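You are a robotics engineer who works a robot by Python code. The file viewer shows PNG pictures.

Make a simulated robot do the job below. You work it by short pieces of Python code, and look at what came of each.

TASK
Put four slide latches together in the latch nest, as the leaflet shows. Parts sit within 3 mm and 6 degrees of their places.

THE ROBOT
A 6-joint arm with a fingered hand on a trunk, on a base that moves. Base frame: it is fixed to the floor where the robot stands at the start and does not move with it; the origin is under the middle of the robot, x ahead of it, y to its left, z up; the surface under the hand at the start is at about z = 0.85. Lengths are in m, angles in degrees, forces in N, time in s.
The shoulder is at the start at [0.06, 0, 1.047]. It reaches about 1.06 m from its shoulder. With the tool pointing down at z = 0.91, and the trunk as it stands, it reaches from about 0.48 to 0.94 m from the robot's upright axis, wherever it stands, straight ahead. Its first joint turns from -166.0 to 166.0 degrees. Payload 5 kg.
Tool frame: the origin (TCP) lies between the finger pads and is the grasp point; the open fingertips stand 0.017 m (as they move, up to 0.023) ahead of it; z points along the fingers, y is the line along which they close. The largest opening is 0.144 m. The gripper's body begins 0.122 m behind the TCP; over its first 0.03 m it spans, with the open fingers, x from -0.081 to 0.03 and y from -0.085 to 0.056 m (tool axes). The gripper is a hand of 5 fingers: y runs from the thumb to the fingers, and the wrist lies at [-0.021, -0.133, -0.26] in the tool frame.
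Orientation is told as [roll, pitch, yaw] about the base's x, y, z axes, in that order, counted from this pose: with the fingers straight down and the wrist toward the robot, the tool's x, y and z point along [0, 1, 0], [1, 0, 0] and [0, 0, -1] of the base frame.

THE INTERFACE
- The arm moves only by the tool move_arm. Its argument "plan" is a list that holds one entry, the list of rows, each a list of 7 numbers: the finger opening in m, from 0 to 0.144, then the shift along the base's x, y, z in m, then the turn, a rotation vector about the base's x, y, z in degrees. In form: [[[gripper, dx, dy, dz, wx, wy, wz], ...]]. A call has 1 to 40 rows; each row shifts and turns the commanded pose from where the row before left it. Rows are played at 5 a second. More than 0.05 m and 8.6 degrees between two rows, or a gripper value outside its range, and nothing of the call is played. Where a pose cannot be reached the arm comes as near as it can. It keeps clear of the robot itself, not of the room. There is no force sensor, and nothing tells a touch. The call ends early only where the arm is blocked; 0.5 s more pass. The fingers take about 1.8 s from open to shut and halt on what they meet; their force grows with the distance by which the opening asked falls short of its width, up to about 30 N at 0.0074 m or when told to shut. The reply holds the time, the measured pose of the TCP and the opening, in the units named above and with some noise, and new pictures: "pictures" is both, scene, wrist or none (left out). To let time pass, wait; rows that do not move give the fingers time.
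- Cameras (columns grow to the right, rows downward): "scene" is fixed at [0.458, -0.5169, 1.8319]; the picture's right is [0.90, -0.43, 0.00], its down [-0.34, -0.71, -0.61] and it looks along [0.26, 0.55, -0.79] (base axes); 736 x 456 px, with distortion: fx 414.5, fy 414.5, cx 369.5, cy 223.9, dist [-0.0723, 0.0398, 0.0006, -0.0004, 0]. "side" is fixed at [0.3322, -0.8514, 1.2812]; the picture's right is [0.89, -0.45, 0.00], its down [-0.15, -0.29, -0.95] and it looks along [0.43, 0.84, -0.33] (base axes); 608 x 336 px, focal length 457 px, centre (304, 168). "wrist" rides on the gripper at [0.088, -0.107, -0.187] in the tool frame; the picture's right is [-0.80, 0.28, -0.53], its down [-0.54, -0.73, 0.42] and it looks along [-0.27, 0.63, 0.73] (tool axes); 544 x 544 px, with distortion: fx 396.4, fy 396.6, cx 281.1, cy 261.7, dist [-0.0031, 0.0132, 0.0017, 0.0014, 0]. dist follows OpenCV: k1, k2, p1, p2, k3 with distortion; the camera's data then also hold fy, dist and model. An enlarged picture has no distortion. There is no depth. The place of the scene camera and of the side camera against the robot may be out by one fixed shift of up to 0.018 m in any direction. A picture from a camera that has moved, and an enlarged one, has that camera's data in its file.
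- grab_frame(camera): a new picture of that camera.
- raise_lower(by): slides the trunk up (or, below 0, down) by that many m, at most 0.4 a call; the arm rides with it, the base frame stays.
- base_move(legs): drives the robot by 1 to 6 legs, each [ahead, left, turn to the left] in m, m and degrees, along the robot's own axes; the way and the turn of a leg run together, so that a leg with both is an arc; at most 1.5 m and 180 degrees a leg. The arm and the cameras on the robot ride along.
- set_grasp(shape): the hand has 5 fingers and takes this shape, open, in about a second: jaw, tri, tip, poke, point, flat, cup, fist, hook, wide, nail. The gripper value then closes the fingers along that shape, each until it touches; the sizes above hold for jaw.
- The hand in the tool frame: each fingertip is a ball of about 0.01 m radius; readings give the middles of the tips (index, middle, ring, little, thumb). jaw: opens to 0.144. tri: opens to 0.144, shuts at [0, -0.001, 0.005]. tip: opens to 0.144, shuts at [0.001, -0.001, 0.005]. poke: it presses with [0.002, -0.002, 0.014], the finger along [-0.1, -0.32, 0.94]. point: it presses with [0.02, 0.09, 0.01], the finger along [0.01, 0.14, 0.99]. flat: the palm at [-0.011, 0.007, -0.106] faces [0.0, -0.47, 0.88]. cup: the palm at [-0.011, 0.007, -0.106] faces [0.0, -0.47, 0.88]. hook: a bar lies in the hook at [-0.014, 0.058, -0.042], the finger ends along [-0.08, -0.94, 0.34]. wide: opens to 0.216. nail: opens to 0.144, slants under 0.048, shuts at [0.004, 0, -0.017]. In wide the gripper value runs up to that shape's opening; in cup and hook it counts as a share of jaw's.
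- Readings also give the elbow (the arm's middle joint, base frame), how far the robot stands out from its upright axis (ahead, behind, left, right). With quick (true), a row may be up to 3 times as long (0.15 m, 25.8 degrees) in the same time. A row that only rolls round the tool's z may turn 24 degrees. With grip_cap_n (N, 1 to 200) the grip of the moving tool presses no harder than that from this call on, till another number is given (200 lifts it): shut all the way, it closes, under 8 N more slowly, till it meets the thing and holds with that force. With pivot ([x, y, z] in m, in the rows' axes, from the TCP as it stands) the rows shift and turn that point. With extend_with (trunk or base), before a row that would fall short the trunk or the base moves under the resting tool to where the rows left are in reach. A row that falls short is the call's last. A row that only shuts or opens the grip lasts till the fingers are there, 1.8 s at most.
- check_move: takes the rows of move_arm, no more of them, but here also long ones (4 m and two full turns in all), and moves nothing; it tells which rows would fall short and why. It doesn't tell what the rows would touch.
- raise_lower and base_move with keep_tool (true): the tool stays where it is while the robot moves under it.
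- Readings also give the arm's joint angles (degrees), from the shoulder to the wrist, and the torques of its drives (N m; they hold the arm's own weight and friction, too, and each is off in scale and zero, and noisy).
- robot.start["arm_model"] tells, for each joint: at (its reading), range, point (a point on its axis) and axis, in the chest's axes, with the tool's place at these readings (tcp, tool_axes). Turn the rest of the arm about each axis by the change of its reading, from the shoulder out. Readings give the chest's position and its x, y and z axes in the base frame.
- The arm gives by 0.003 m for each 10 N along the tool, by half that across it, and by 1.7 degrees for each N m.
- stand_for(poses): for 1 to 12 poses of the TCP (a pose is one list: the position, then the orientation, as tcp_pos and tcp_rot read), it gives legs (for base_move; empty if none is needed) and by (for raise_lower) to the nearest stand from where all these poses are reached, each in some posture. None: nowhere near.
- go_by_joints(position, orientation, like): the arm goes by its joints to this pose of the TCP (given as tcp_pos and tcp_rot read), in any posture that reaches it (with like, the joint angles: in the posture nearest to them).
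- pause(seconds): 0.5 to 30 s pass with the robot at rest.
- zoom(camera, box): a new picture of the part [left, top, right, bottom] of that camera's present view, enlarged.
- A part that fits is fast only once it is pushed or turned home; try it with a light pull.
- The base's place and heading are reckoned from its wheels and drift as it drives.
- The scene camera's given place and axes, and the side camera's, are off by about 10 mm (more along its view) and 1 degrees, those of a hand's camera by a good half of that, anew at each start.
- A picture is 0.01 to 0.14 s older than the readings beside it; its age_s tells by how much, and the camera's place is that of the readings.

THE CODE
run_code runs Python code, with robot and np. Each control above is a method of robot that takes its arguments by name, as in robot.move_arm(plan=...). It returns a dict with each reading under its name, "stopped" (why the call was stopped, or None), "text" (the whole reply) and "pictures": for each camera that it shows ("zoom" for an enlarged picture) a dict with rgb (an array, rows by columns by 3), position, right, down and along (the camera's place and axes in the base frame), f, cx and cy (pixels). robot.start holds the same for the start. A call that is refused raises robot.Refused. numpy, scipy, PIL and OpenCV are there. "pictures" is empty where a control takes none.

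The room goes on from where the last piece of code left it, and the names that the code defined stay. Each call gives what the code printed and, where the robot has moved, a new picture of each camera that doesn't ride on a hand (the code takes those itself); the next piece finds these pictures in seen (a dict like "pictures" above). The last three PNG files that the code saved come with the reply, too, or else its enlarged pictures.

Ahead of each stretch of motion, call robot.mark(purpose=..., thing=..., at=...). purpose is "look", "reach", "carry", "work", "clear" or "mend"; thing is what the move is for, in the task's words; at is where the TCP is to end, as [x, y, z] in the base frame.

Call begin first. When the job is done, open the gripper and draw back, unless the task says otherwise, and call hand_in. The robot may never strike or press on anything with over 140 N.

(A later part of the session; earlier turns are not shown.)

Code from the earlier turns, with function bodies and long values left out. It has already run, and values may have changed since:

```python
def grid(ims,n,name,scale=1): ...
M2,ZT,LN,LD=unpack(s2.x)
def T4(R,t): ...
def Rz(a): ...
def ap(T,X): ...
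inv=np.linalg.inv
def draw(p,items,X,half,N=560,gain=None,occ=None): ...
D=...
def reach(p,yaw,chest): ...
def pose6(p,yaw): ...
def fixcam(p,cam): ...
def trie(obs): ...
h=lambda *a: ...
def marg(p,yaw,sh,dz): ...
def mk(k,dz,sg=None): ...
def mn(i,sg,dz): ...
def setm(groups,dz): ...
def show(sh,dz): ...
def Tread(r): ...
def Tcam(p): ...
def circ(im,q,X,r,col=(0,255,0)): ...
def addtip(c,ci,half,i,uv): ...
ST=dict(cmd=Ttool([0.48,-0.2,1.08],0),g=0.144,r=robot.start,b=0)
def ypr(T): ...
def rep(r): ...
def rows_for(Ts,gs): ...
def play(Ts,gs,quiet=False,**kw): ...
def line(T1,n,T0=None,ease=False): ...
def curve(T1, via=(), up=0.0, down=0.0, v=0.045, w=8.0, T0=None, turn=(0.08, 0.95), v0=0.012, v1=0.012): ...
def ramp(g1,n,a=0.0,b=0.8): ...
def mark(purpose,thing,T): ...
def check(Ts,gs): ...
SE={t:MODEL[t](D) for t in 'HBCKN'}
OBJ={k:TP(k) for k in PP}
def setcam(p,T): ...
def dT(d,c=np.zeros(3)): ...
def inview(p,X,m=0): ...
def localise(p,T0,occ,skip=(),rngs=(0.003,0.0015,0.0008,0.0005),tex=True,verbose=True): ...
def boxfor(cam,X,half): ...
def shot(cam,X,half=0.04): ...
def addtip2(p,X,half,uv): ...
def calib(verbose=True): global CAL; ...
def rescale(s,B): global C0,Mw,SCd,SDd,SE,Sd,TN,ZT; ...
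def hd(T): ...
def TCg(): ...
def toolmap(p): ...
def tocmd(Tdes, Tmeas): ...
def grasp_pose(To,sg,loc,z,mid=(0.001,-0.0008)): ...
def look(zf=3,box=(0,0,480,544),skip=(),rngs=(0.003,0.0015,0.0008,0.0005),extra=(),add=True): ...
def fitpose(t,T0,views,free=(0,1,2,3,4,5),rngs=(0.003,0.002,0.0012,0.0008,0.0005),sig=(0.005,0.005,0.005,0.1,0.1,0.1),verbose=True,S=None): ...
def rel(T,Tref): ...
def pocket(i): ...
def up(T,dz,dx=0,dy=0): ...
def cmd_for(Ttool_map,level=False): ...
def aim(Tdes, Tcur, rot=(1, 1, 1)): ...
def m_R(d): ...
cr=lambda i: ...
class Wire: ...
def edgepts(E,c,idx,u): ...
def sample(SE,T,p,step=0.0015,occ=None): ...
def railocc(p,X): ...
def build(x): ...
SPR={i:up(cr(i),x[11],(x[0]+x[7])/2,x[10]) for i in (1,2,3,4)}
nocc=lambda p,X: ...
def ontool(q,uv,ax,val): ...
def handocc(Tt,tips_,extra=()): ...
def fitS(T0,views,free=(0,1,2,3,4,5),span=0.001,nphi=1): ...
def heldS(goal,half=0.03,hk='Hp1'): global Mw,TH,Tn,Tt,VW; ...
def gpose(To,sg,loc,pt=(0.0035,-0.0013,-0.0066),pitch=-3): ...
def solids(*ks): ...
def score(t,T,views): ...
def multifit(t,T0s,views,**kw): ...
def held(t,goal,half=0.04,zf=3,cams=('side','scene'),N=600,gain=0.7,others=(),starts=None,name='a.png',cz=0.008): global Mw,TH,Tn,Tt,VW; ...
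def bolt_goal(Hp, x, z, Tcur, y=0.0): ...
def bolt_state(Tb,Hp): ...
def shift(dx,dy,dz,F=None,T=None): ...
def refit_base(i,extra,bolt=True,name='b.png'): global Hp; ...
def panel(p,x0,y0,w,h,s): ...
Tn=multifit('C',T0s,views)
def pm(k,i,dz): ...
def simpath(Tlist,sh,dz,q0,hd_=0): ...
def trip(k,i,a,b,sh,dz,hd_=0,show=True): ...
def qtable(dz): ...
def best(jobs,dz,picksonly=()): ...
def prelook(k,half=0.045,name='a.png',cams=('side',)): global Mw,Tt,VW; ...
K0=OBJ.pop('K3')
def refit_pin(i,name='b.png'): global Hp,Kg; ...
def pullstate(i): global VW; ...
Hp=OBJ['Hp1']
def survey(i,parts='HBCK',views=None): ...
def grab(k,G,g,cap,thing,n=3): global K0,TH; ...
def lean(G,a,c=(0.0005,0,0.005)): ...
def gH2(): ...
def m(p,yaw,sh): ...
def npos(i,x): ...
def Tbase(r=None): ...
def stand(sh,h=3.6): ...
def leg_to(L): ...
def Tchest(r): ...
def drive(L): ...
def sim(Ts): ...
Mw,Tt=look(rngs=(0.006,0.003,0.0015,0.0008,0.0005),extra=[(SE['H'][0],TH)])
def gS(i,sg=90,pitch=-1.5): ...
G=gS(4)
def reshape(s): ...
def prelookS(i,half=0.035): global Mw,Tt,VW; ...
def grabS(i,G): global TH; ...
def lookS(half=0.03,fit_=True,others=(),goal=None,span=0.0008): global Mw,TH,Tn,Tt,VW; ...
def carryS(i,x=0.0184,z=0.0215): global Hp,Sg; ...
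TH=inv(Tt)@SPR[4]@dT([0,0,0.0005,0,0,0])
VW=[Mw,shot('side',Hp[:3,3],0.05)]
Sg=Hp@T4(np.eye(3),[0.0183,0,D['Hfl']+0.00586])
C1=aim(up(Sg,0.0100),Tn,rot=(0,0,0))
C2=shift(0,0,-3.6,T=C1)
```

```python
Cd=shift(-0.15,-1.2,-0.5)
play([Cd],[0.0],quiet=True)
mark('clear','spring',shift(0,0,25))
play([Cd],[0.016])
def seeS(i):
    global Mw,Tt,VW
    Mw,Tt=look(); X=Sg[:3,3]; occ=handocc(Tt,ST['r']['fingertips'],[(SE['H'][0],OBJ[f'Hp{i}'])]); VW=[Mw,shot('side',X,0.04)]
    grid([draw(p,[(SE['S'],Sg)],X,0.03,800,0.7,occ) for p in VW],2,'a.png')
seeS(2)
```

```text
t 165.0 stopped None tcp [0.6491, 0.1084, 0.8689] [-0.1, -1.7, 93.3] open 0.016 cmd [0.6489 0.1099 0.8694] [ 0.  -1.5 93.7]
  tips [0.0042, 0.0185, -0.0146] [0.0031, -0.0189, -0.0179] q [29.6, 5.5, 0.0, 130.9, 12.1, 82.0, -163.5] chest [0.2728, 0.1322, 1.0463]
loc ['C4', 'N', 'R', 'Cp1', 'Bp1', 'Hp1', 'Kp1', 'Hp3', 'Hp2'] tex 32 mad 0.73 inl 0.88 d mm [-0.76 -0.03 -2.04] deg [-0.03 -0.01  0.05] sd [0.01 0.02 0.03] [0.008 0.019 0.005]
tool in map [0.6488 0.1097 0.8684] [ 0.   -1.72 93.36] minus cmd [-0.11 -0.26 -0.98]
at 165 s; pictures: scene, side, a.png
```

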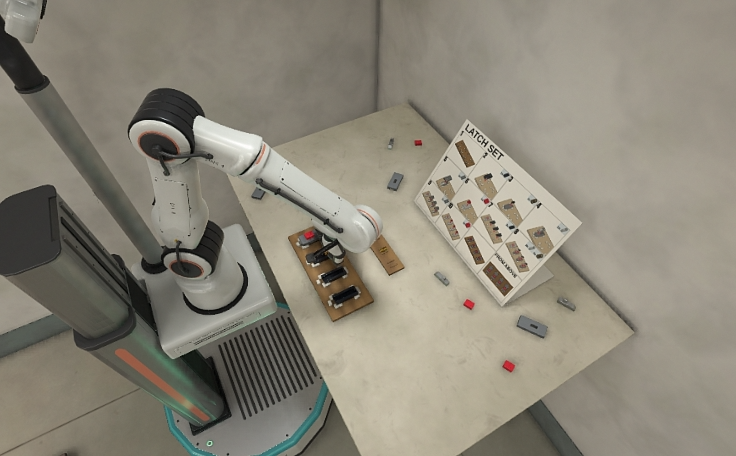

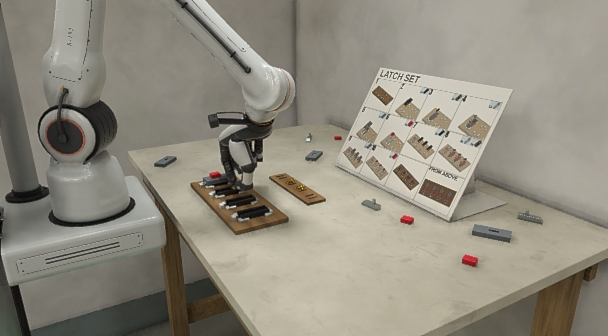

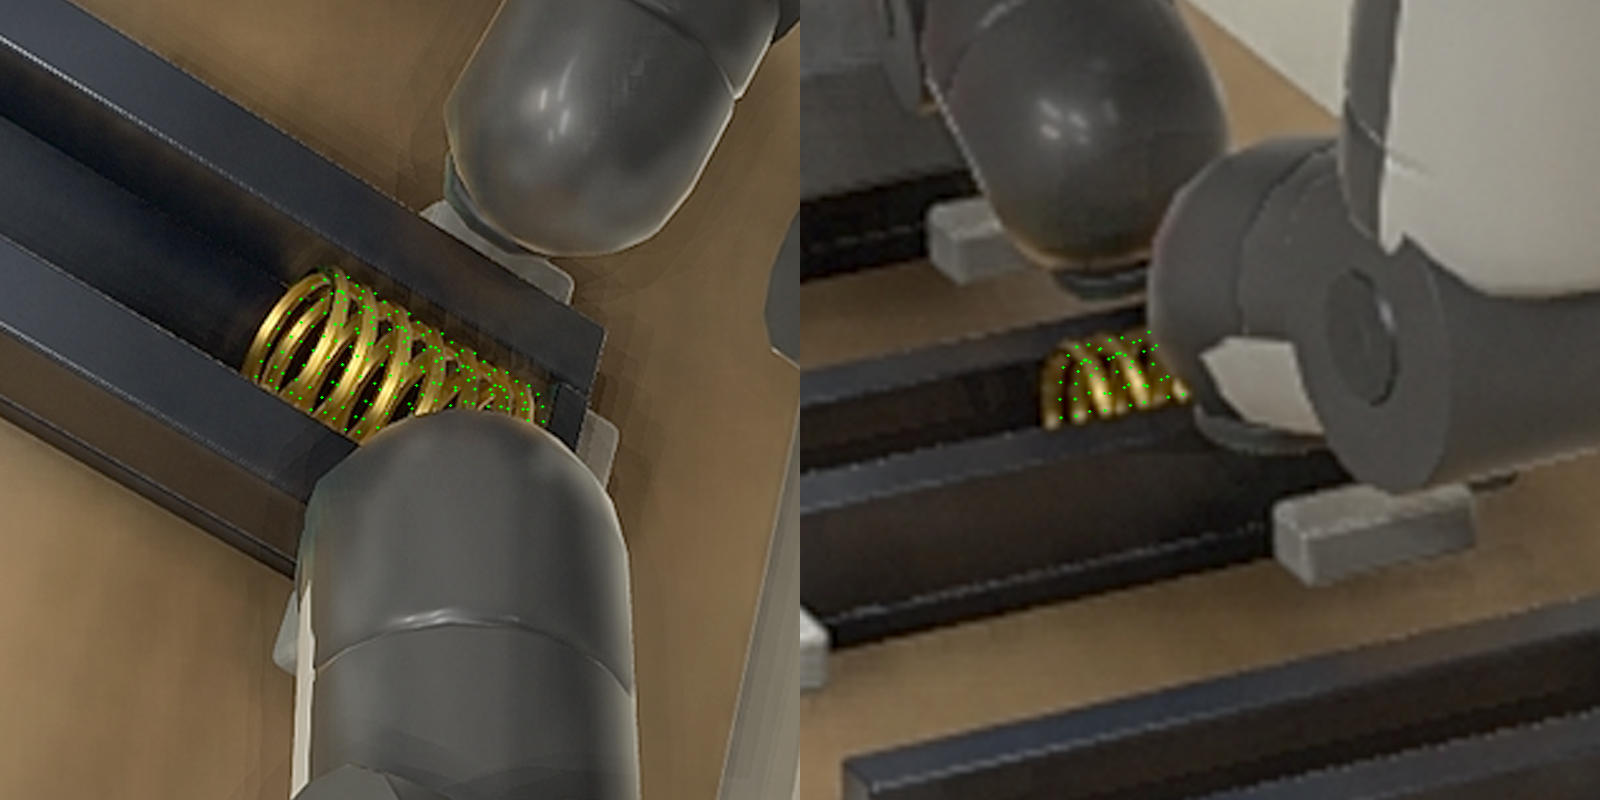

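```python
SP={1:None,2:Sg@dT([-0.001,0,0,0,0,0])}
p=seen['scene']
def hit(p,uv,z):
    u=(np.array(uv,float)-[p['cx'],p['cy']])/p['f']; d=np.array(p['along'])+u[0]*np.array(p['right'])+u[1]*np.array(p['down']); c=np.array(p['position']); return c+d*(z-c[2])/d[2]
print('left skirting foot',hit(p,(20,356),0).round(2),hit(p,(60,340),0).round(2),'table far left',hit(p,(408,102),ZT).round(3),hit(p,(223,164),ZT).round(3))
def gB(k,sg,x=0.0078,z=0.0193,pitch=-4): return gpose(OBJ[k],sg,(x,0,z),pt=(0.0007,-0.001,0.005),pitch=pitch)
G=gB('B4',-90); print(G[:3,3],ypr(G))
C=cmd_for(G); C[2,3]+=0.05
Cu=shift(0,0,22); Ts=[shift(0,0,8),Cu]+curve(C,up=0.05,down=0.0,T0=Cu,v0=0.025,w=8.3)
print(np.array([np.r_[T[:3,3],ypr(T)] for T in Ts]).round(3)); print(sim(Ts+[cmd_for(G)]).round(0)); check(Ts,[0.03]*len(Ts))
print('cam',ap(G,[0.088,-0.107,-0.187]),'wrist',ap(G,[-0.021,-0.133,-0.26]))
```

```text
left skirting foot [-0.67  0.76  0.  ] [-0.5   0.77  0.  ] table far left [1.179 0.642 0.851] [0.452 0.611 0.851]
[1.0229 0.4621 0.8758] [ -0.      -4.     -38.4717]
[[  0.649   0.11    0.877   0.     -1.5    93.696]
 [  0.649   0.11    0.891   0.     -1.5    93.696]
 [  0.658   0.118   0.919   0.     -1.5    93.696]
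 [  0.684   0.143   0.931   0.     -1.612  87.779]
 [  0.709   0.166   0.935   0.     -1.767  79.592]
 [  0.731   0.187   0.936  -0.     -1.922  71.406]
 [  0.752   0.207   0.936   0.     -2.076  63.219]
 [  0.771   0.225   0.936   0.     -2.231  55.032]
 [  0.79    0.243   0.935   0.     -2.386  46.846]
 [  0.809   0.261   0.935  -0.     -2.541  38.659]
 [  0.827   0.278   0.934  -0.     -2.696  30.473]
 [  0.846   0.295   0.934  -0.     -2.851  22.286]
 [  0.864   0.312   0.933  -0.     -3.006  14.099]
 [  0.883   0.33    0.932  -0.     -3.16    5.913]
 [  0.902   0.348   0.931  -0.     -3.315  -2.274]
 [  0.922   0.367   0.931  -0.     -3.47  -10.46 ]
 [  0.943   0.387   0.93   -0.     -3.625 -18.647]
 [  0.966   0.408   0.929  -0.     -3.78  -26.834]
 [  0.991   0.432   0.928  -0.     -3.932 -34.854]
 [  1.011   0.451   0.927  -0.     -4.    -38.472]
 [  1.023   0.462   0.927  -0.     -4.    -38.472]]
[[  29.    4.  131.   11.   83. -163.    0.]
 [  29.    3.  130.   10.   85. -162.    0.]
 [  27.    1.  128.    9.   89. -160.    0.]
 [  24.   -0.  127.   14.   85. -151.    0.]
 [  21.   -1.  127.   21.   78. -141.    0.]
 [  17.   -2.  128.   27.   70. -131.    0.]
 [  14.   -2.  128.   33.   62. -121.    0.]
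 [  10.   -3.  129.   37.   53. -110.    0.]
 [   6.   -3.  129.   41.   43.  -98.    0.]
 [   1.   -2.  129.   41.   34.  -84.    0.]
 [  -4.   -1.  128.   37.   25.  -66.    0.]
 [  -9.    1.  126.   20.   18.  -36.    0.]
 [ -13.    3.  123.  -12.   16.    5.    0.]
 [ -17.    7.  119.  -39.   21.   39.    0.]
 [ -21.   11.  114.  -52.   29.   57.    0.]
 [ -25.   16.  107.  -59.   38.   66.    0.]
 [ -27.   22.   99.  -62.   48.   70.    0.]
 [ -30.   29.   89.  -63.   58.   72.    0.]
 [ -31.   37.   76.  -65.   70.   72.    0.]
 [ -32.   44.   66.  -66.   77.   70.    0.]
 [ -32.   47.   60.  -66.   79.   67.    0.]
 [ -32.   50.   63.  -66.   75.   73.    0.]]
cam [0.9838 0.6056 1.0549] wrist [0.8917 0.5395 1.1259]
at 165 s; pictures: scene, side
```

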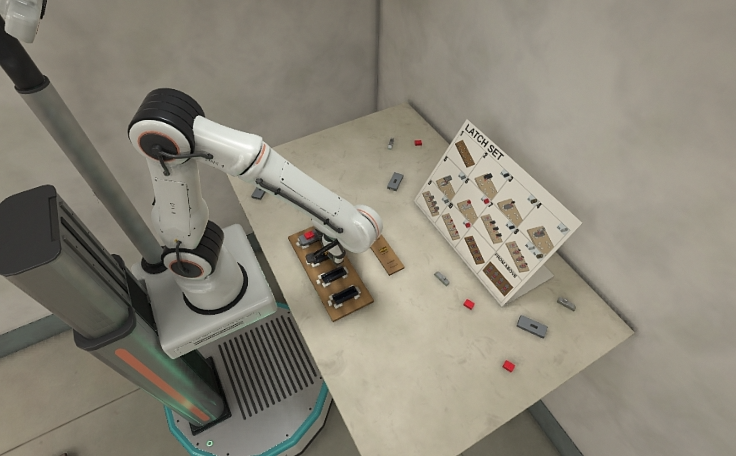

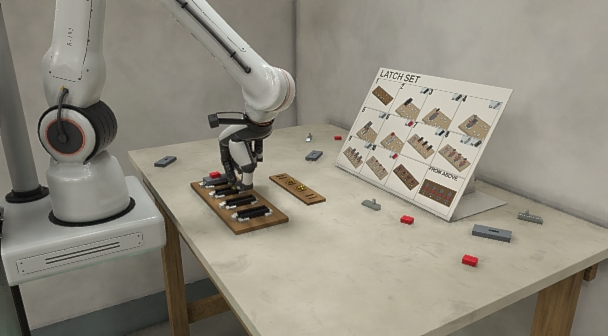

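```python
Ts=[shift(0,0,8),Cu]+curve(C,up=0.05,down=0.0,T0=Cu,v0=0.025,w=8.3,turn=(0.25,0.98))
s=sim(Ts); print(len(Ts),s[:,4].min(),np.abs(np.diff(s[:,:6],axis=0)).max(0).round(0))
mark('reach','bolt',cmd_for(G))
play(Ts,[0.016]*3+list(np.linspace(0.02,0.07,len(Ts)-3)))
V=[shot(c,Hp[:3,3]+[0,0,0.012],0.05) for c in ('side','scene')]
oc=solids('Hp2')
T=fitS(SP[2],[(p,oc) for p in V],free=(0,1,3),span=0.001); print('spring in housing',rel(T,Hp)); SP[2]=T
grid([draw(p,[(SE['S'],T)],Hp[:3,3]+[0.01,0,0.008],0.035,800,0.7,oc) for p in V],2,'a.png')
```

```text
23 16.923582922416752 [ 5.  7. 12. 27. 11. 36.]
t 170.5 stopped None tcp [1.023, 0.4601, 0.9255] [-0.2, -3.9, -38.8] open 0.0705 cmd [1.0233 0.4621 0.9266] [ -0.    -4.   -38.47]
  tips [0.0004, 0.0445, 0.004] [0.0015, -0.0455, 0.0032] q [-32.0, 46.8, 0.0, 60.2, -65.9, 79.5, 67.3] chest [0.275, 0.1343, 1.0455]
fit S score 0.60 n 331 0.97
spring in housing [17.07 -0.01  8.67  7.08  0.    0.  ]
at 170 s; pictures: scene, side, a.png
```

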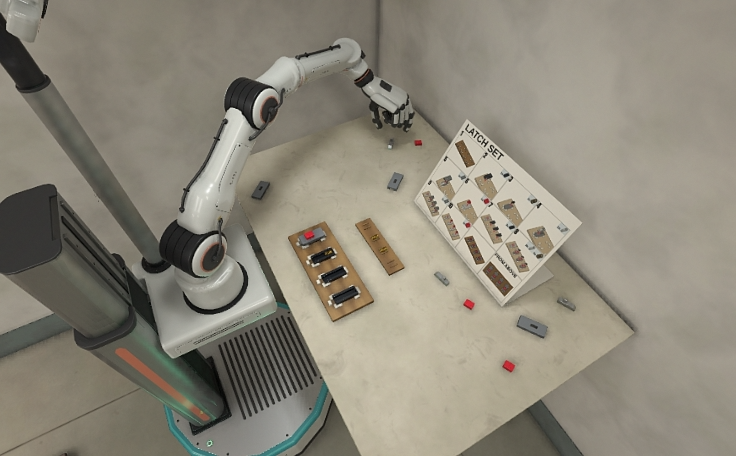

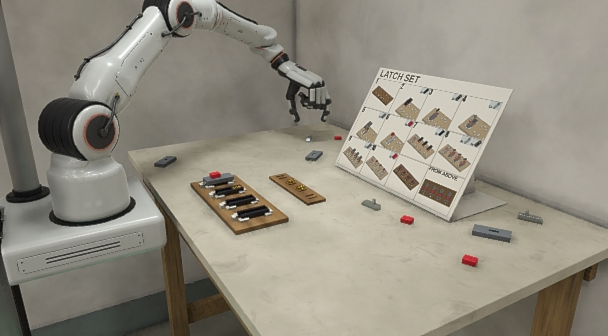

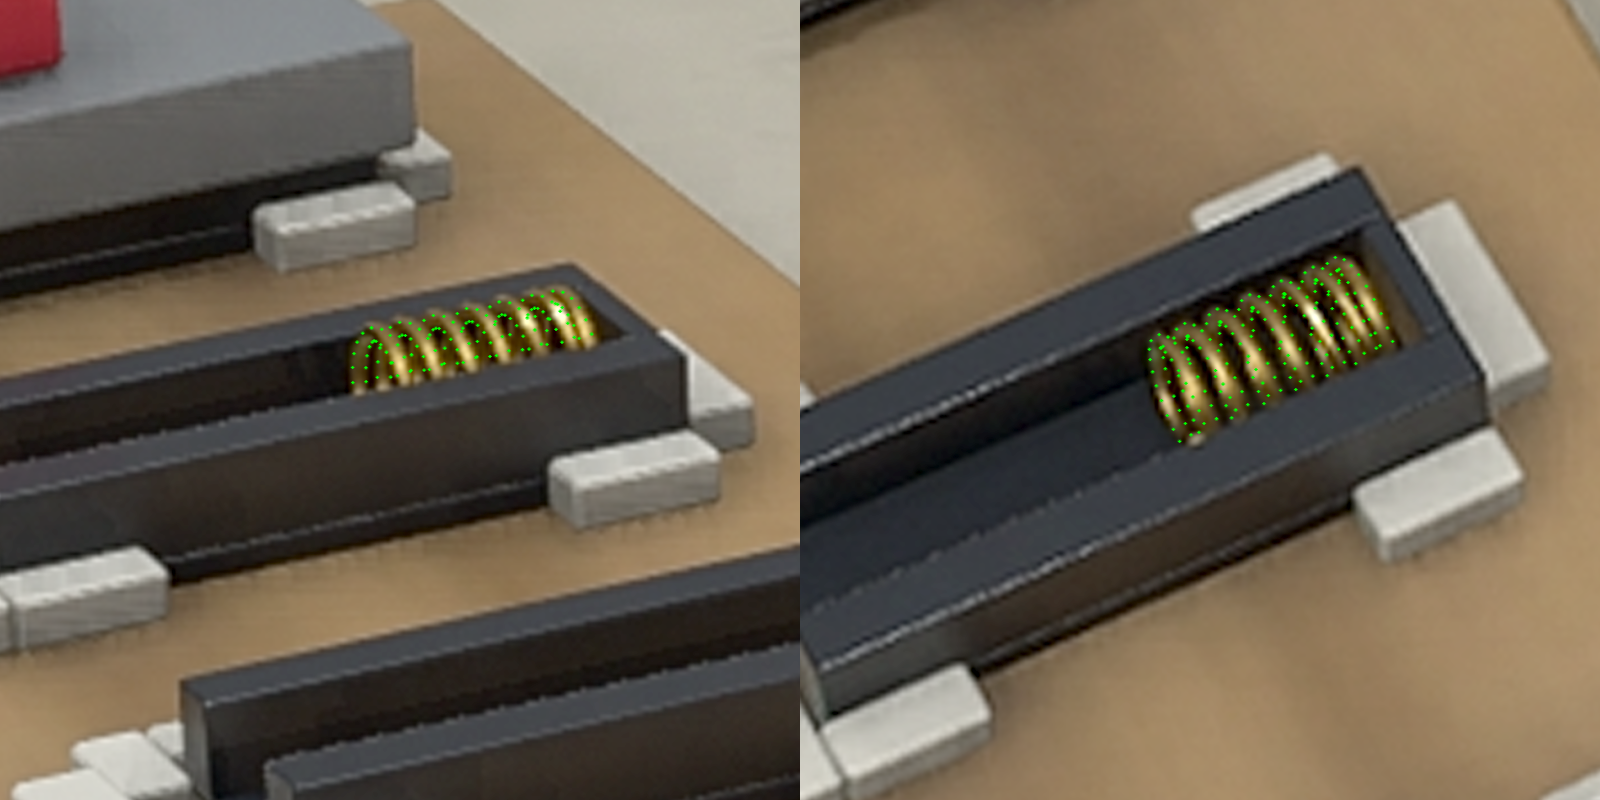

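```python
reshape('tip')
C=cmd_for(G); Ts=[]
for z in (48,45,41,36,31,26,21,18):
    T=C.copy(); T[2,3]+=z/1000; Ts.append(T)
play(Ts,[0.11,0.09,0.07,0.05,0.03,0.022,0.022,0.022])
prelook('B4',half=0.04)
```

```text
tip None 0.1315
t 174.2 stopped None tcp [1.0247, 0.461, 0.8938] [-0.1, -4.0, -38.5] open 0.0232 cmd [1.0233 0.4621 0.8946] [ -0.    -4.   -38.47]
  tips [0.0002, 0.0212, 0.0057] [0.0001, -0.0227, 0.0035] q [-32.0, 48.1, 0.0, 62.5, -65.8, 76.0, 71.2] chest [0.2751, 0.1343, 1.0455]
loc ['K4'] tex 21 mad 0.64 inl 0.94 d mm [-0.77 -0.53 -1.44] deg [-0.17 -0.21 -0.15] sd [0.14 0.26 0.24] [0.104 0.1   0.086]
tool in map [1.024  0.4631 0.8937] [ -0.23  -4.24 -38.76] minus cmd [ 0.72  0.92 -0.93]
B4 moved [0.52 0.19 0.   0.   0.   0.35] score 0.40
at 174 s; pictures: scene, side, a.png
```

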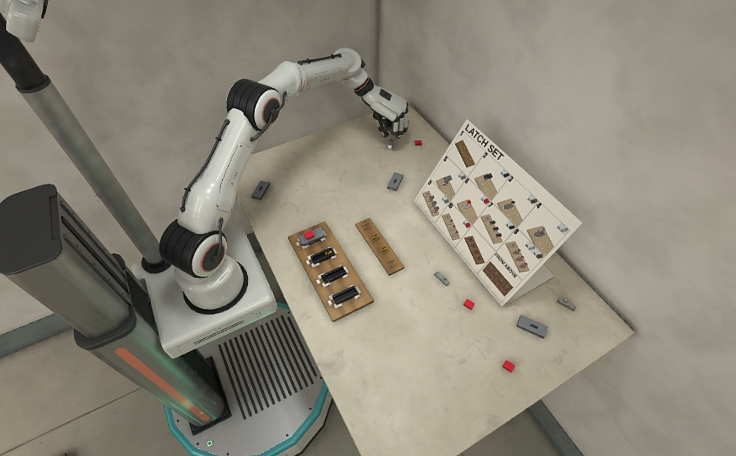

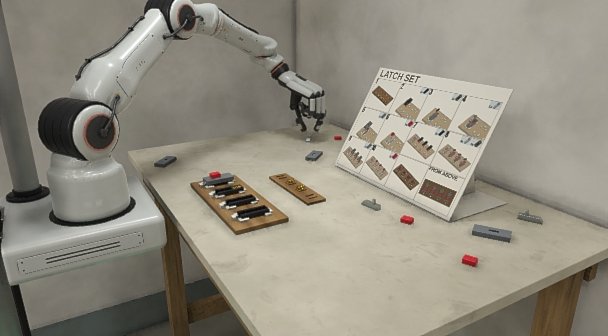

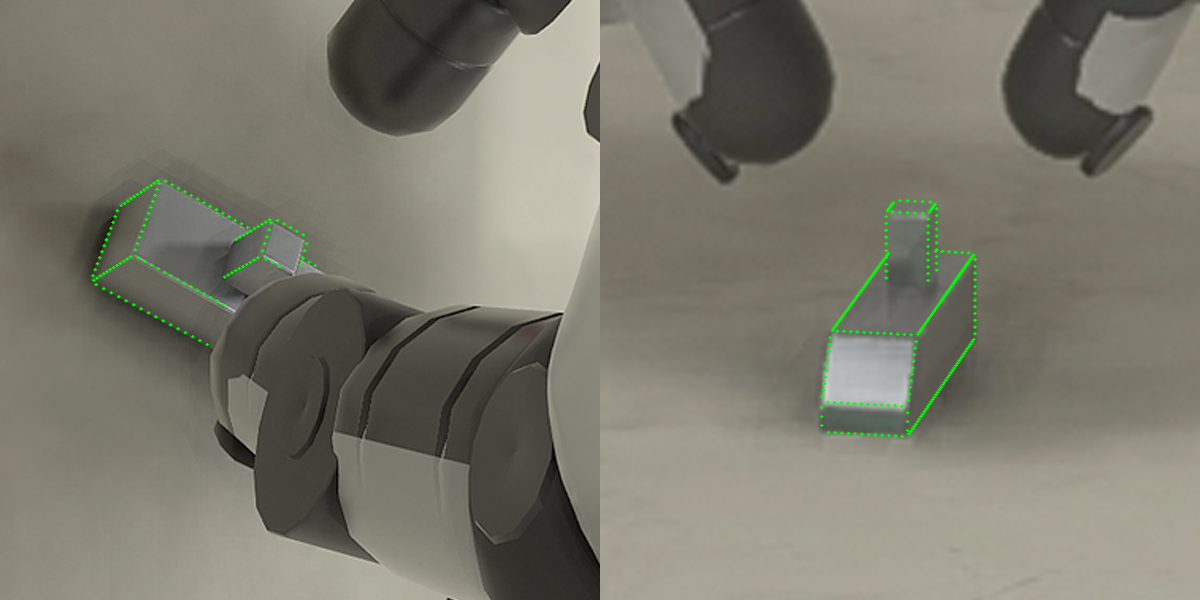

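```python
occ=handocc(Tt,ST['r']['fingertips'])
OBJ['B4']=fitpose('B',OBJ['B4'],[(p,occ) for p in VW],free=(0,1,5))
G=gB('B4',-90)
grab('B4',G,0.022,12,'bolt')
held('B',K0,half=0.035,cams=('side',)); print('TH',rel(TH,np.eye(4)))
def tipsin(T): 
    f=np.array(ST['r']['fingertips']); print('balls in part',(ap(inv(T)@Tt,f[0])*1000).round(1),(ap(inv(T)@Tt,f[4])*1000).round(1))
tipsin(Tn)
```

```text
fit B 323 0.79 0.89 sd [0.05 0.04 0.06]
t 176.8 stopped None tcp [1.0224, 0.46, 0.8769] [-0.2, -4.0, -38.5] open 0.0026 cmd [1.0223 0.4618 0.8767] [ -0.    -4.   -38.47]
  tips [0.0017, 0.0112, 0.0046] [-0.0003, -0.0111, 0.0046] q [-32.0, 49.0, 0.0, 63.5, -65.9, 74.3, 73.3] chest [0.2751, 0.1343, 1.0455]
loc ['K4'] tex 28 mad 0.60 inl 0.96 d mm [-0.63  0.08 -0.53] deg [-0.16 -0.21 -0.12] sd [0.11 0.13 0.13] [0.078 0.08  0.07 ]
tool in map [1.0235 0.4626 0.8755] [ -0.22  -4.21 -38.8 ] minus cmd [ 1.19  0.8  -1.2 ]
scores [np.float64(0.53)]
moved in hand [ 0.44 -1.99  0.29  0.57 -0.89  5.42]
vs goal [ 0.52 -2.45  0.04  0.38 -0.65  4.75]
TH [  -6.66   -0.34   24.1  -175.44    1.26   -5.34]
balls in part [  7.7 -10.7  20.3] [ 7.8 11.6 18.5]
at 177 s; pictures: scene, side, a.png
```

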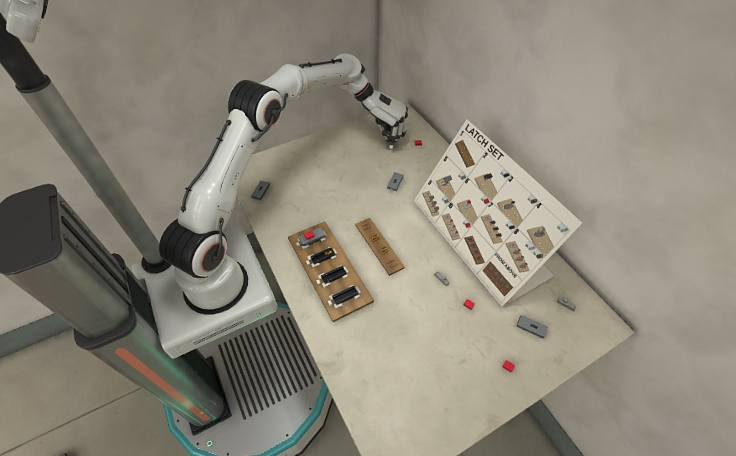

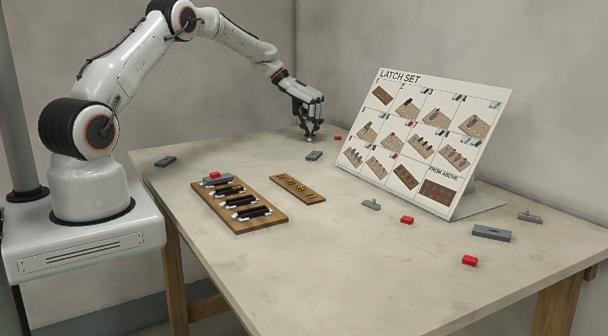

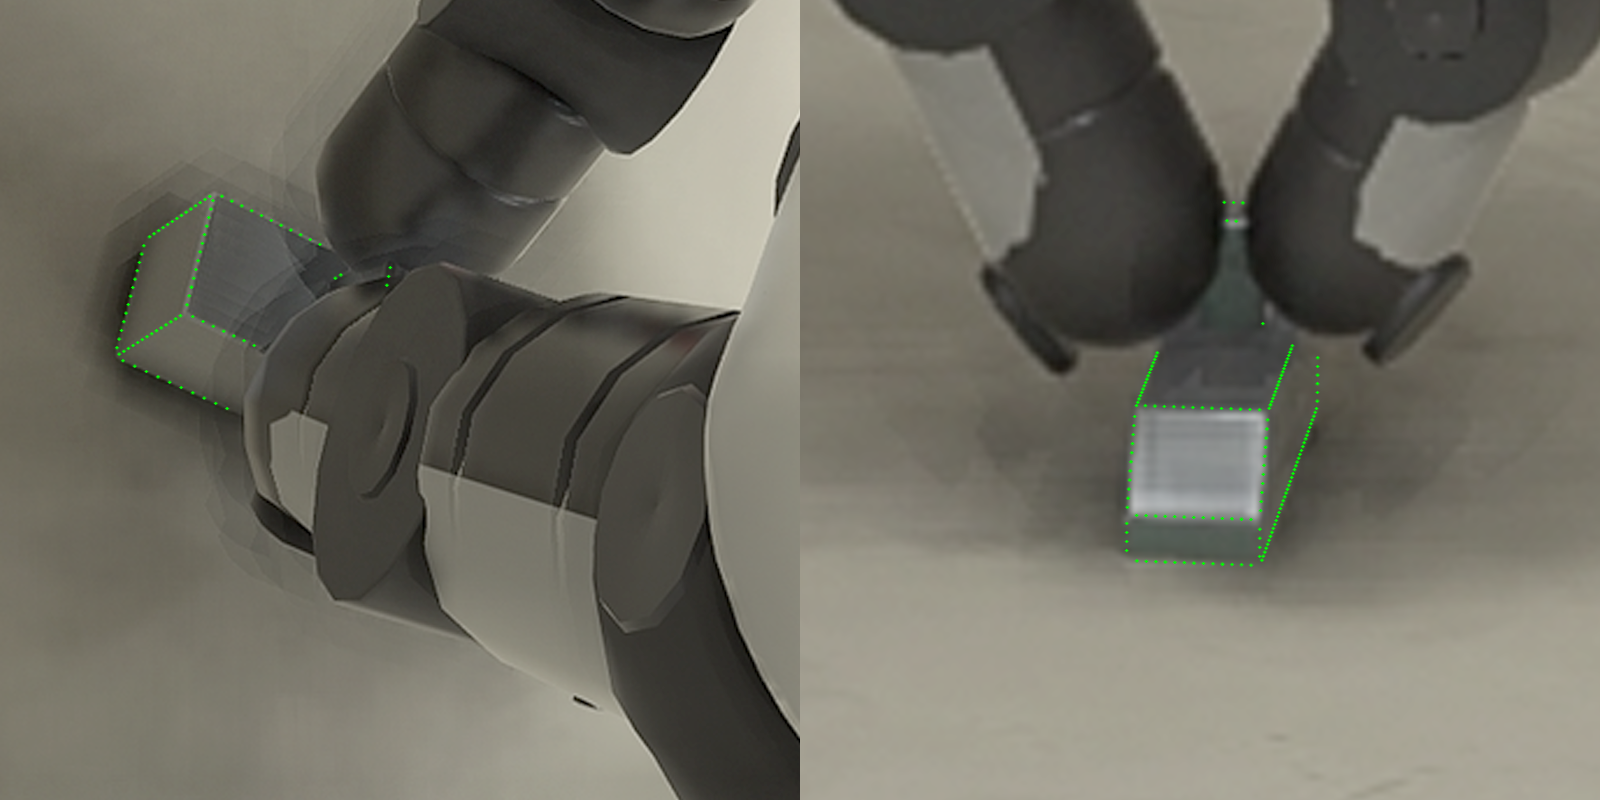

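```python
Bg=OBJ['Hp2']@T4(np.eye(3),[-0.0165,0,D['Hfl']])
mark('carry','bolt',Bg@inv(TH))
Ts=[]
for dz in (0.004,0.009):
    T=ST['cmd'].copy(); T[2,3]+=dz; Ts.append(T)
play(Ts,[0.0]*2)
def pinstarts(angs):
    out=[]
    for a in angs:
        A=dT([0,0,0,0,np.radians(a),0],np.array([0.0078,0,0.0193])); c=np.array([0,0,0.009])
        out.append(np.r_[ap(A,c)-c,0,np.radians(a),0])
    return out
held('B',K0,half=0.04,cams=('side','scene'),starts=pinstarts((-4,-8,-14,-20))); print('TH',rel(TH,np.eye(4))); tipsin(Tn)
```

```text
t 177.7 stopped None tcp [1.0216, 0.4599, 0.8849] [-0.1, -4.0, -38.5] open 0.0023 cmd [1.0223 0.4618 0.8857] [ -0.    -4.   -38.47]
  tips [0.0017, 0.0112, 0.0046] [-0.0003, -0.0111, 0.0046] q [-32.0, 48.3, 0.0, 63.4, -65.8, 75.0, 72.5] chest [0.2751, 0.1343, 1.0455]
loc ['K4'] tex 23 mad 0.58 inl 0.94 d mm [-0.81  0.04  0.81] deg [ 0.02 -0.22 -0.11] sd [0.12 0.13 0.15] [0.087 0.071 0.062]
tool in map [1.0228 0.4621 0.8846] [ -0.05  -4.15 -38.69] minus cmd [ 0.53  0.38 -1.16]
scores [np.float64(0.5), np.float64(0.5), np.float64(0.5), np.float64(0.5), np.float64(0.31)]
moved in hand [ 0.88 -0.25 -0.35  0.48 -2.38  1.  ]
vs goal [ 0.76 -2.35  8.73  0.9  -3.22  5.87]
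TH [  -5.76   -0.21   24.45 -174.98    3.72   -6.15]
balls in part [  7.5 -10.4  20.4] [ 7.9 11.9 18.4]
at 178 s; pictures: scene, side, a.png
```

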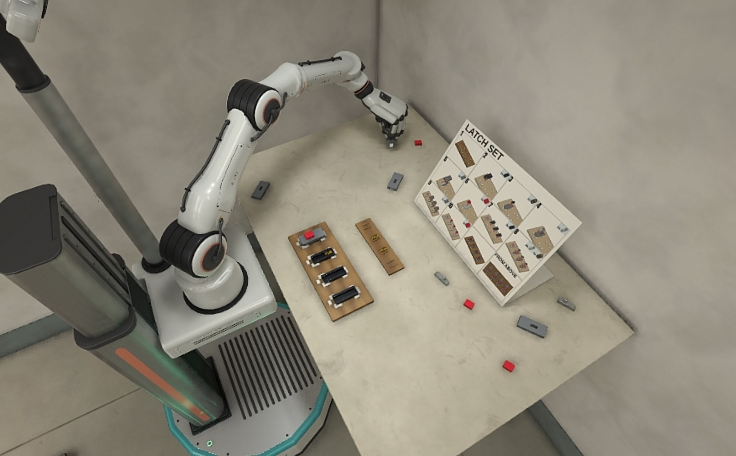

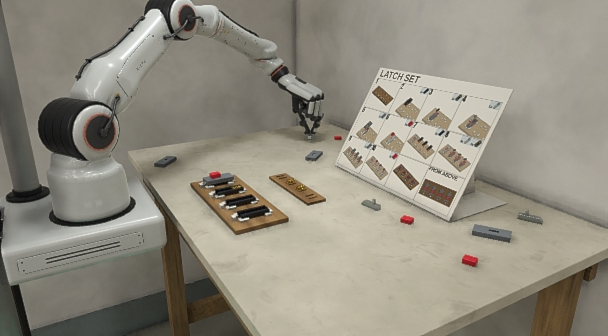

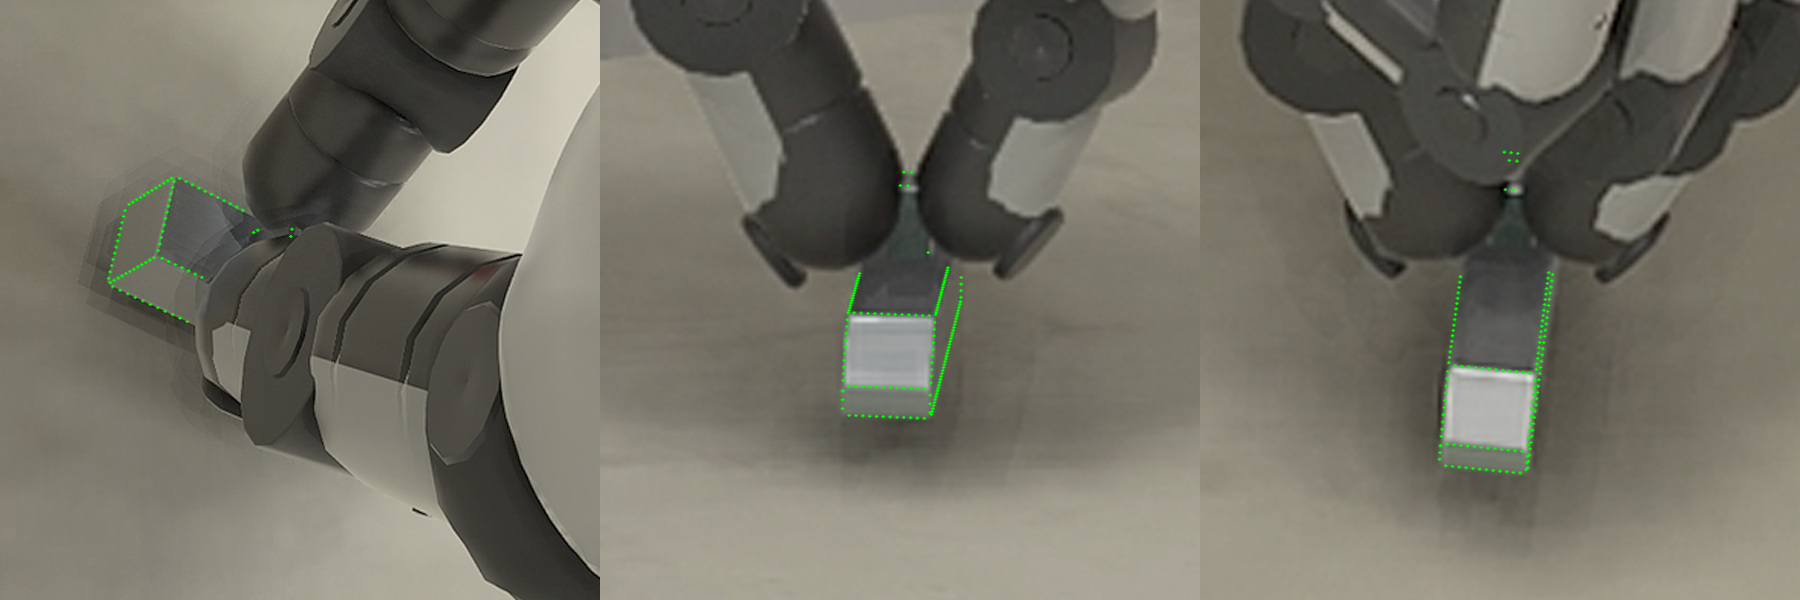

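```python
RS=stand((0.335,-0.158),3.7)
Bh=T4(Rz(hd(Bg))@Rz(-hd(Tn))@Tn[:3,:3],Bg[:3,3]+[0,0,0.052])
Cw=tocmd(Bh@inv(TH),Tt); Cp=Tbase()@inv(RS)@Cw; print(Cw[:3,3],ypr(Cw),Cp[:3,3],ypr(Cp))
Ts=curve(Cp,up=0.05,down=0.0,v=0.04,w=6); print(np.array([np.r_[T[:3,3],ypr(T)] for T in Ts]).round(3)); print(sim(Ts).round(0)); check(Ts,[0]*len(Ts)); print(leg_to(RS))
```

```text
[0.6147 0.1062 0.9437] [  0.      -4.     -92.5489] [0.6127 0.4023 0.9437] [  0.      -4.     -92.5489]
[[  1.019   0.461   0.904  -0.     -4.    -38.472]
 [  0.994   0.458   0.923   0.     -4.    -40.204]
 [  0.956   0.452   0.931  -0.     -4.    -44.973]
 [  0.917   0.446   0.935   0.     -4.    -50.475]
 [  0.879   0.441   0.937   0.     -4.    -56.369]
 [  0.842   0.436   0.939  -0.     -4.    -62.273]
 [  0.807   0.43    0.94    0.     -4.    -68.178]
 [  0.77    0.425   0.941  -0.     -4.    -74.082]
 [  0.732   0.42    0.941   0.     -4.    -79.984]
 [  0.693   0.414   0.942   0.     -4.    -85.546]
 [  0.656   0.409   0.943  -0.     -4.    -90.165]
 [  0.629   0.405   0.943   0.     -4.    -92.549]
 [  0.613   0.402   0.944   0.     -4.    -92.549]]
[[-32.  47.  64. -66.  76.  71.   0.]
 [-33.  42.  69. -67.  78.  73.   0.]
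 [-35.  38.  74. -68.  82.  77.   0.]
 [-38.  35.  79. -69.  87.  82.   0.]
 [-40.  32.  83. -69.  92.  86.   0.]
 [-41.  30.  87. -69.  97.  90.   0.]
 [-43.  27.  90. -68. 102.  94.   0.]
 [-45.  25.  93. -67. 106.  98.   0.]
 [-47.  23.  96. -65. 110. 103.   0.]
 [-49.  20.  99. -63. 113. 107.   0.]
 [-51.  18. 103. -61. 115. 112.   0.]
 [-52.  16. 106. -59. 116. 115.   0.]
 [-54.  14. 108. -58. 116. 116.   0.]]
[-0.017085363700466427, -0.29558549353998886, -4.4422357597695126e-17]
at 178 s; pictures: scene, side
```

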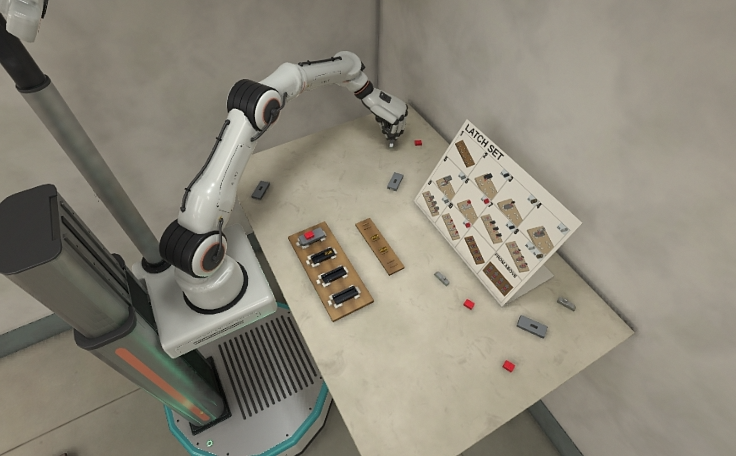

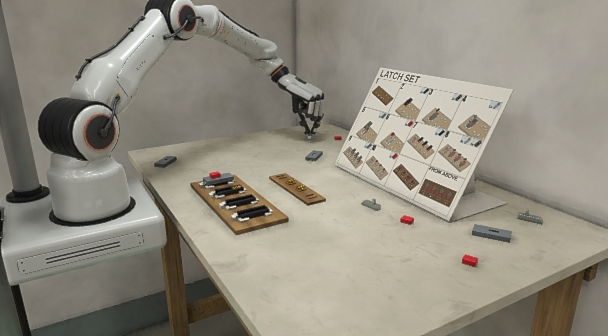

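```python
play(Ts,[0.0]*len(Ts))
held('B',Bg,half=0.04,cams=('side',),starts=pinstarts((-4,-8,-14))); print('TH',rel(TH,np.eye(4))); tipsin(Tn)
```

```text
t 180.8 stopped None tcp [0.6124, 0.4002, 0.9435] [0.3, -4.3, -93.0] open 0.0025 cmd [0.6127 0.4023 0.9437] [  0.    -4.   -92.55]
  tips [0.0017, 0.0112, 0.0046] [-0.0003, -0.0111, 0.0046] q [-54.0, 14.3, 0.0, 107.9, -58.1, 116.3, 116.7] chest [0.2737, 0.1342, 1.0473]
loc ['C4', 'N', 'R', 'Cp1', 'Hp1', 'Kp1', 'Hp3', 'Hp4', 'Hp2'] tex 106 mad 0.80 inl 0.90 d mm [-0.44 -0.52 -0.77] deg [ 0.09 -0.14 -0.16] sd [0.04 0.03 0.04] [0.007 0.01  0.005]
tool in map [0.6121 0.4033 0.9442] [  0.42  -4.29 -92.88] minus cmd [-0.55  0.99  0.48]
scores [np.float64(0.67), np.float64(0.67), np.float64(0.67), np.float64(0.62)]
moved in hand [ 0.21 -0.24 -0.62 -2.   -0.36 -1.58]
vs goal [ 16.16 295.98  52.99  -1.19  -4.    -1.65]
TH [  -5.5    -0.05   25.07 -176.87    3.94   -4.55]
balls in part [  7.7 -10.7  20.6] [ 7.4 11.7 19.4]
at 181 s; pictures: scene, side, a.png
```

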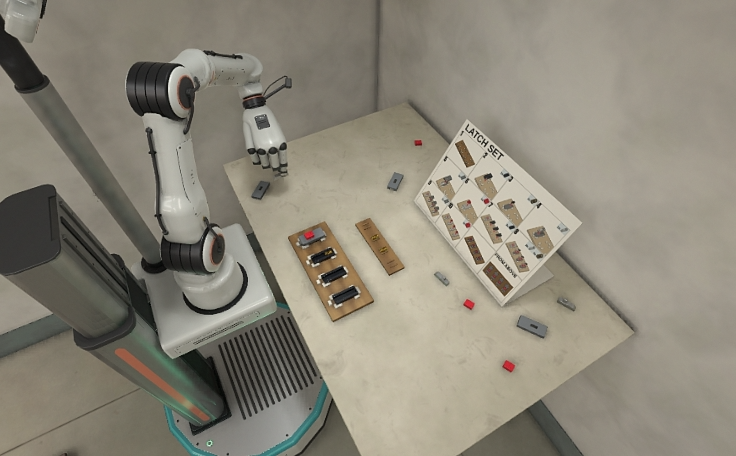

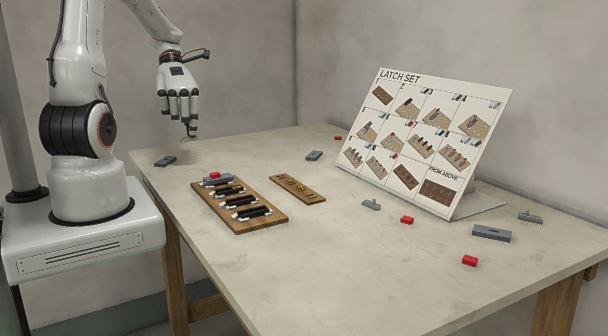

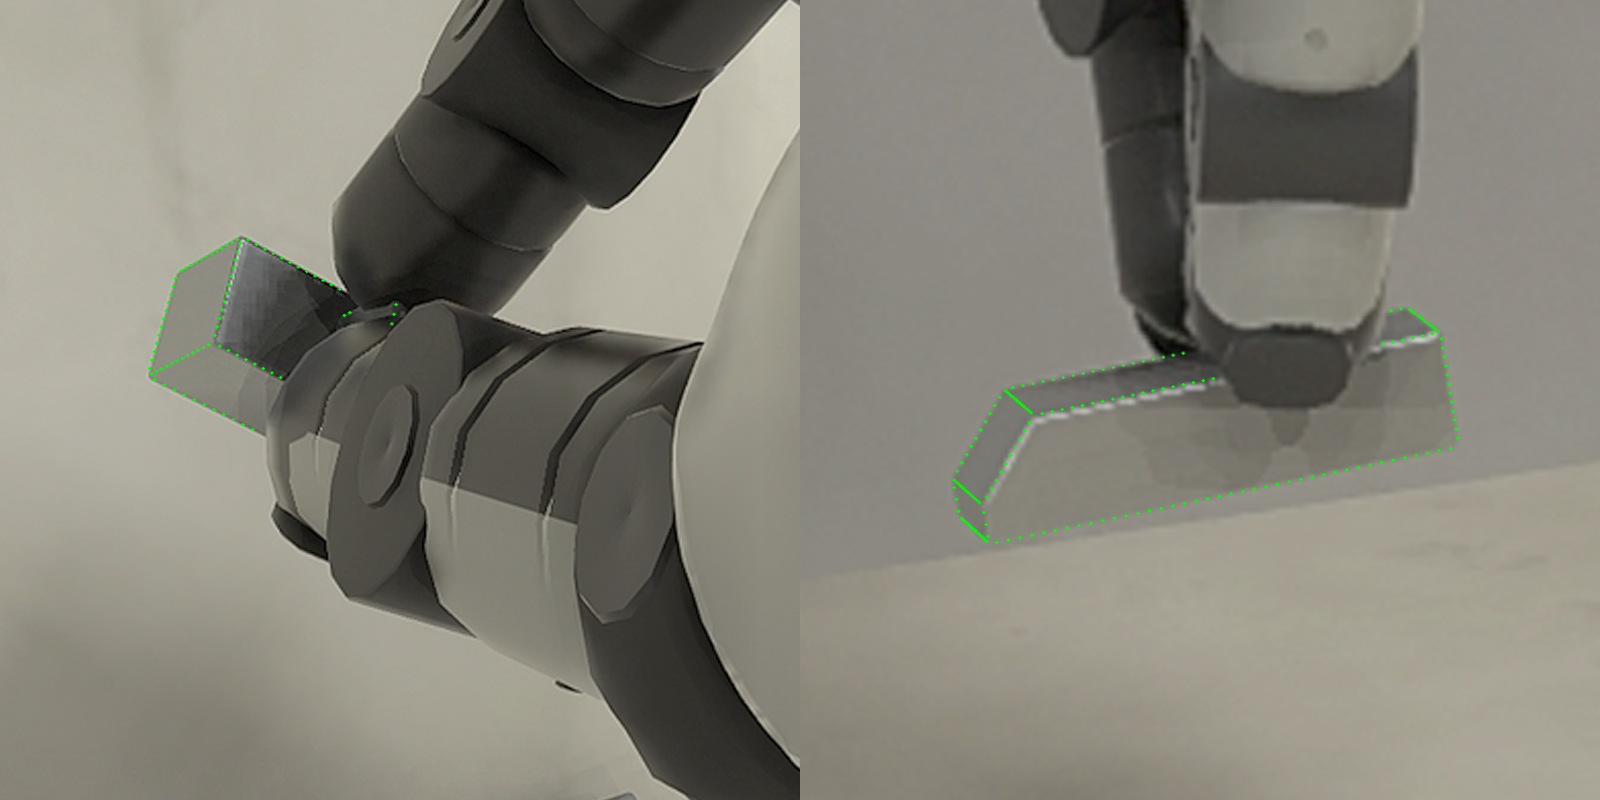

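```python
def Tch(r):
    ax=np.array(r['chest axes']); h=np.degrees(np.arctan2(ax[0][1],ax[0][0])); return T4(Rz(h),[r['chest position'][0],r['chest position'][1],0])
print(ST['r']['chest axes'],hd(Tch(ST['r'])))
def drive(L):
    r0=ST['r']; B0=Tch(r0); A=inv(B0)@L@T4(np.eye(3),[0.001,0,0]); th=hd(A); th=0.0 if abs(th)<0.4 else th; d=Rz(-th/2)@A[:3,3]
    leg=[round(float(d[0]),4),round(float(d[1]),4),float(th)]; print(leg)
    r=robot.base_move(legs=[leg]); print('stopped',r['stopped'],r['robot x, y, heading'],r['tcp_pos'],r['tcp_rot'],r['chest position'])
    ST['cmd']=Tch(r)@inv(B0)@ST['cmd']; ST['r']=r; ST['b']+=1
    print('cmd',ST['cmd'][:3,3],ypr(ST['cmd'])); return r
r=drive(RS)
Mw,Tt=look(rngs=(0.008,0.005,0.003,0.0015,0.0008,0.0005),extra=[(SE['B'][0],TH)])
calib(False); print(CAL['x'][7:].reshape(-1,6))
held('B',Bg,half=0.05,cams=('side','scene'),starts=pinstarts((-4,-8))); print('TH',rel(TH,np.eye(4))); tipsin(Tn)
```

```text
[[0.998, 0.064, -0.0004], [-0.064, 0.9979, -0.0014], [0.0003, 0.0014, 1.0]] 3.669254095639421
[-0.0165, -0.2956, 0.0]
stopped None [0.2751, -0.1676, 3.4] [0.6172, 0.104, 0.9442] [0.0, -4.1, -92.8] [0.2783, -0.1645, 1.0483]
cmd [0.6172 0.1037 0.9437] [  0.      -4.     -92.5371]
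loc ['B2', 'N', 'Cp1', 'Kp1', 'Hp3', 'Hp4', 'Hp2'] tex 108 mad 1.07 inl 0.80 d mm [-5.68 -0.48 -0.47] deg [-0.07 -0.05  0.05] sd [0.03 0.02 0.05] [0.014 0.014 0.007]
tool in map [0.6136 0.1055 0.9431] [  0.08  -4.22 -92.7 ] minus cmd [-3.6   1.86 -0.58]
[[ 0.0006 -0.0019  0.0002 -0.0004 -0.0004 -0.0028]
 [ 0.0003 -0.0031  0.0001  0.0006  0.0001 -0.0004]
 [ 0.0053 -0.0027  0.0004  0.0004  0.     -0.0014]]
loc ['N', 'Cp1', 'Kp1', 'Hp3', 'Hp4', 'Hp2'] tex 102 mad 1.05 inl 0.80 d mm [ 0.04 -0.02  0.02] deg [-0.07  0.02 -0.  ] sd [0.03 0.02 0.05] [0.015 0.016 0.008]
tool in map [0.6137 0.1055 0.9431] [  0.04  -4.22 -92.69] minus cmd [-3.57  1.87 -0.62]
scores [np.float64(0.73), np.float64(0.73), np.float64(0.73)]
moved in hand [ 1.19  0.52  0.71 -0.4  -0.44 -2.05]
vs goal [-0.21 -0.73 52.69 -1.36 -4.11 -3.55]
TH [  -4.4    -0.62   24.26 -177.13    4.26   -2.47]
balls in part [  7.  -11.1  19.8] [ 7.1 11.  19.3]
at 183 s; pictures: scene, side, a.png
```

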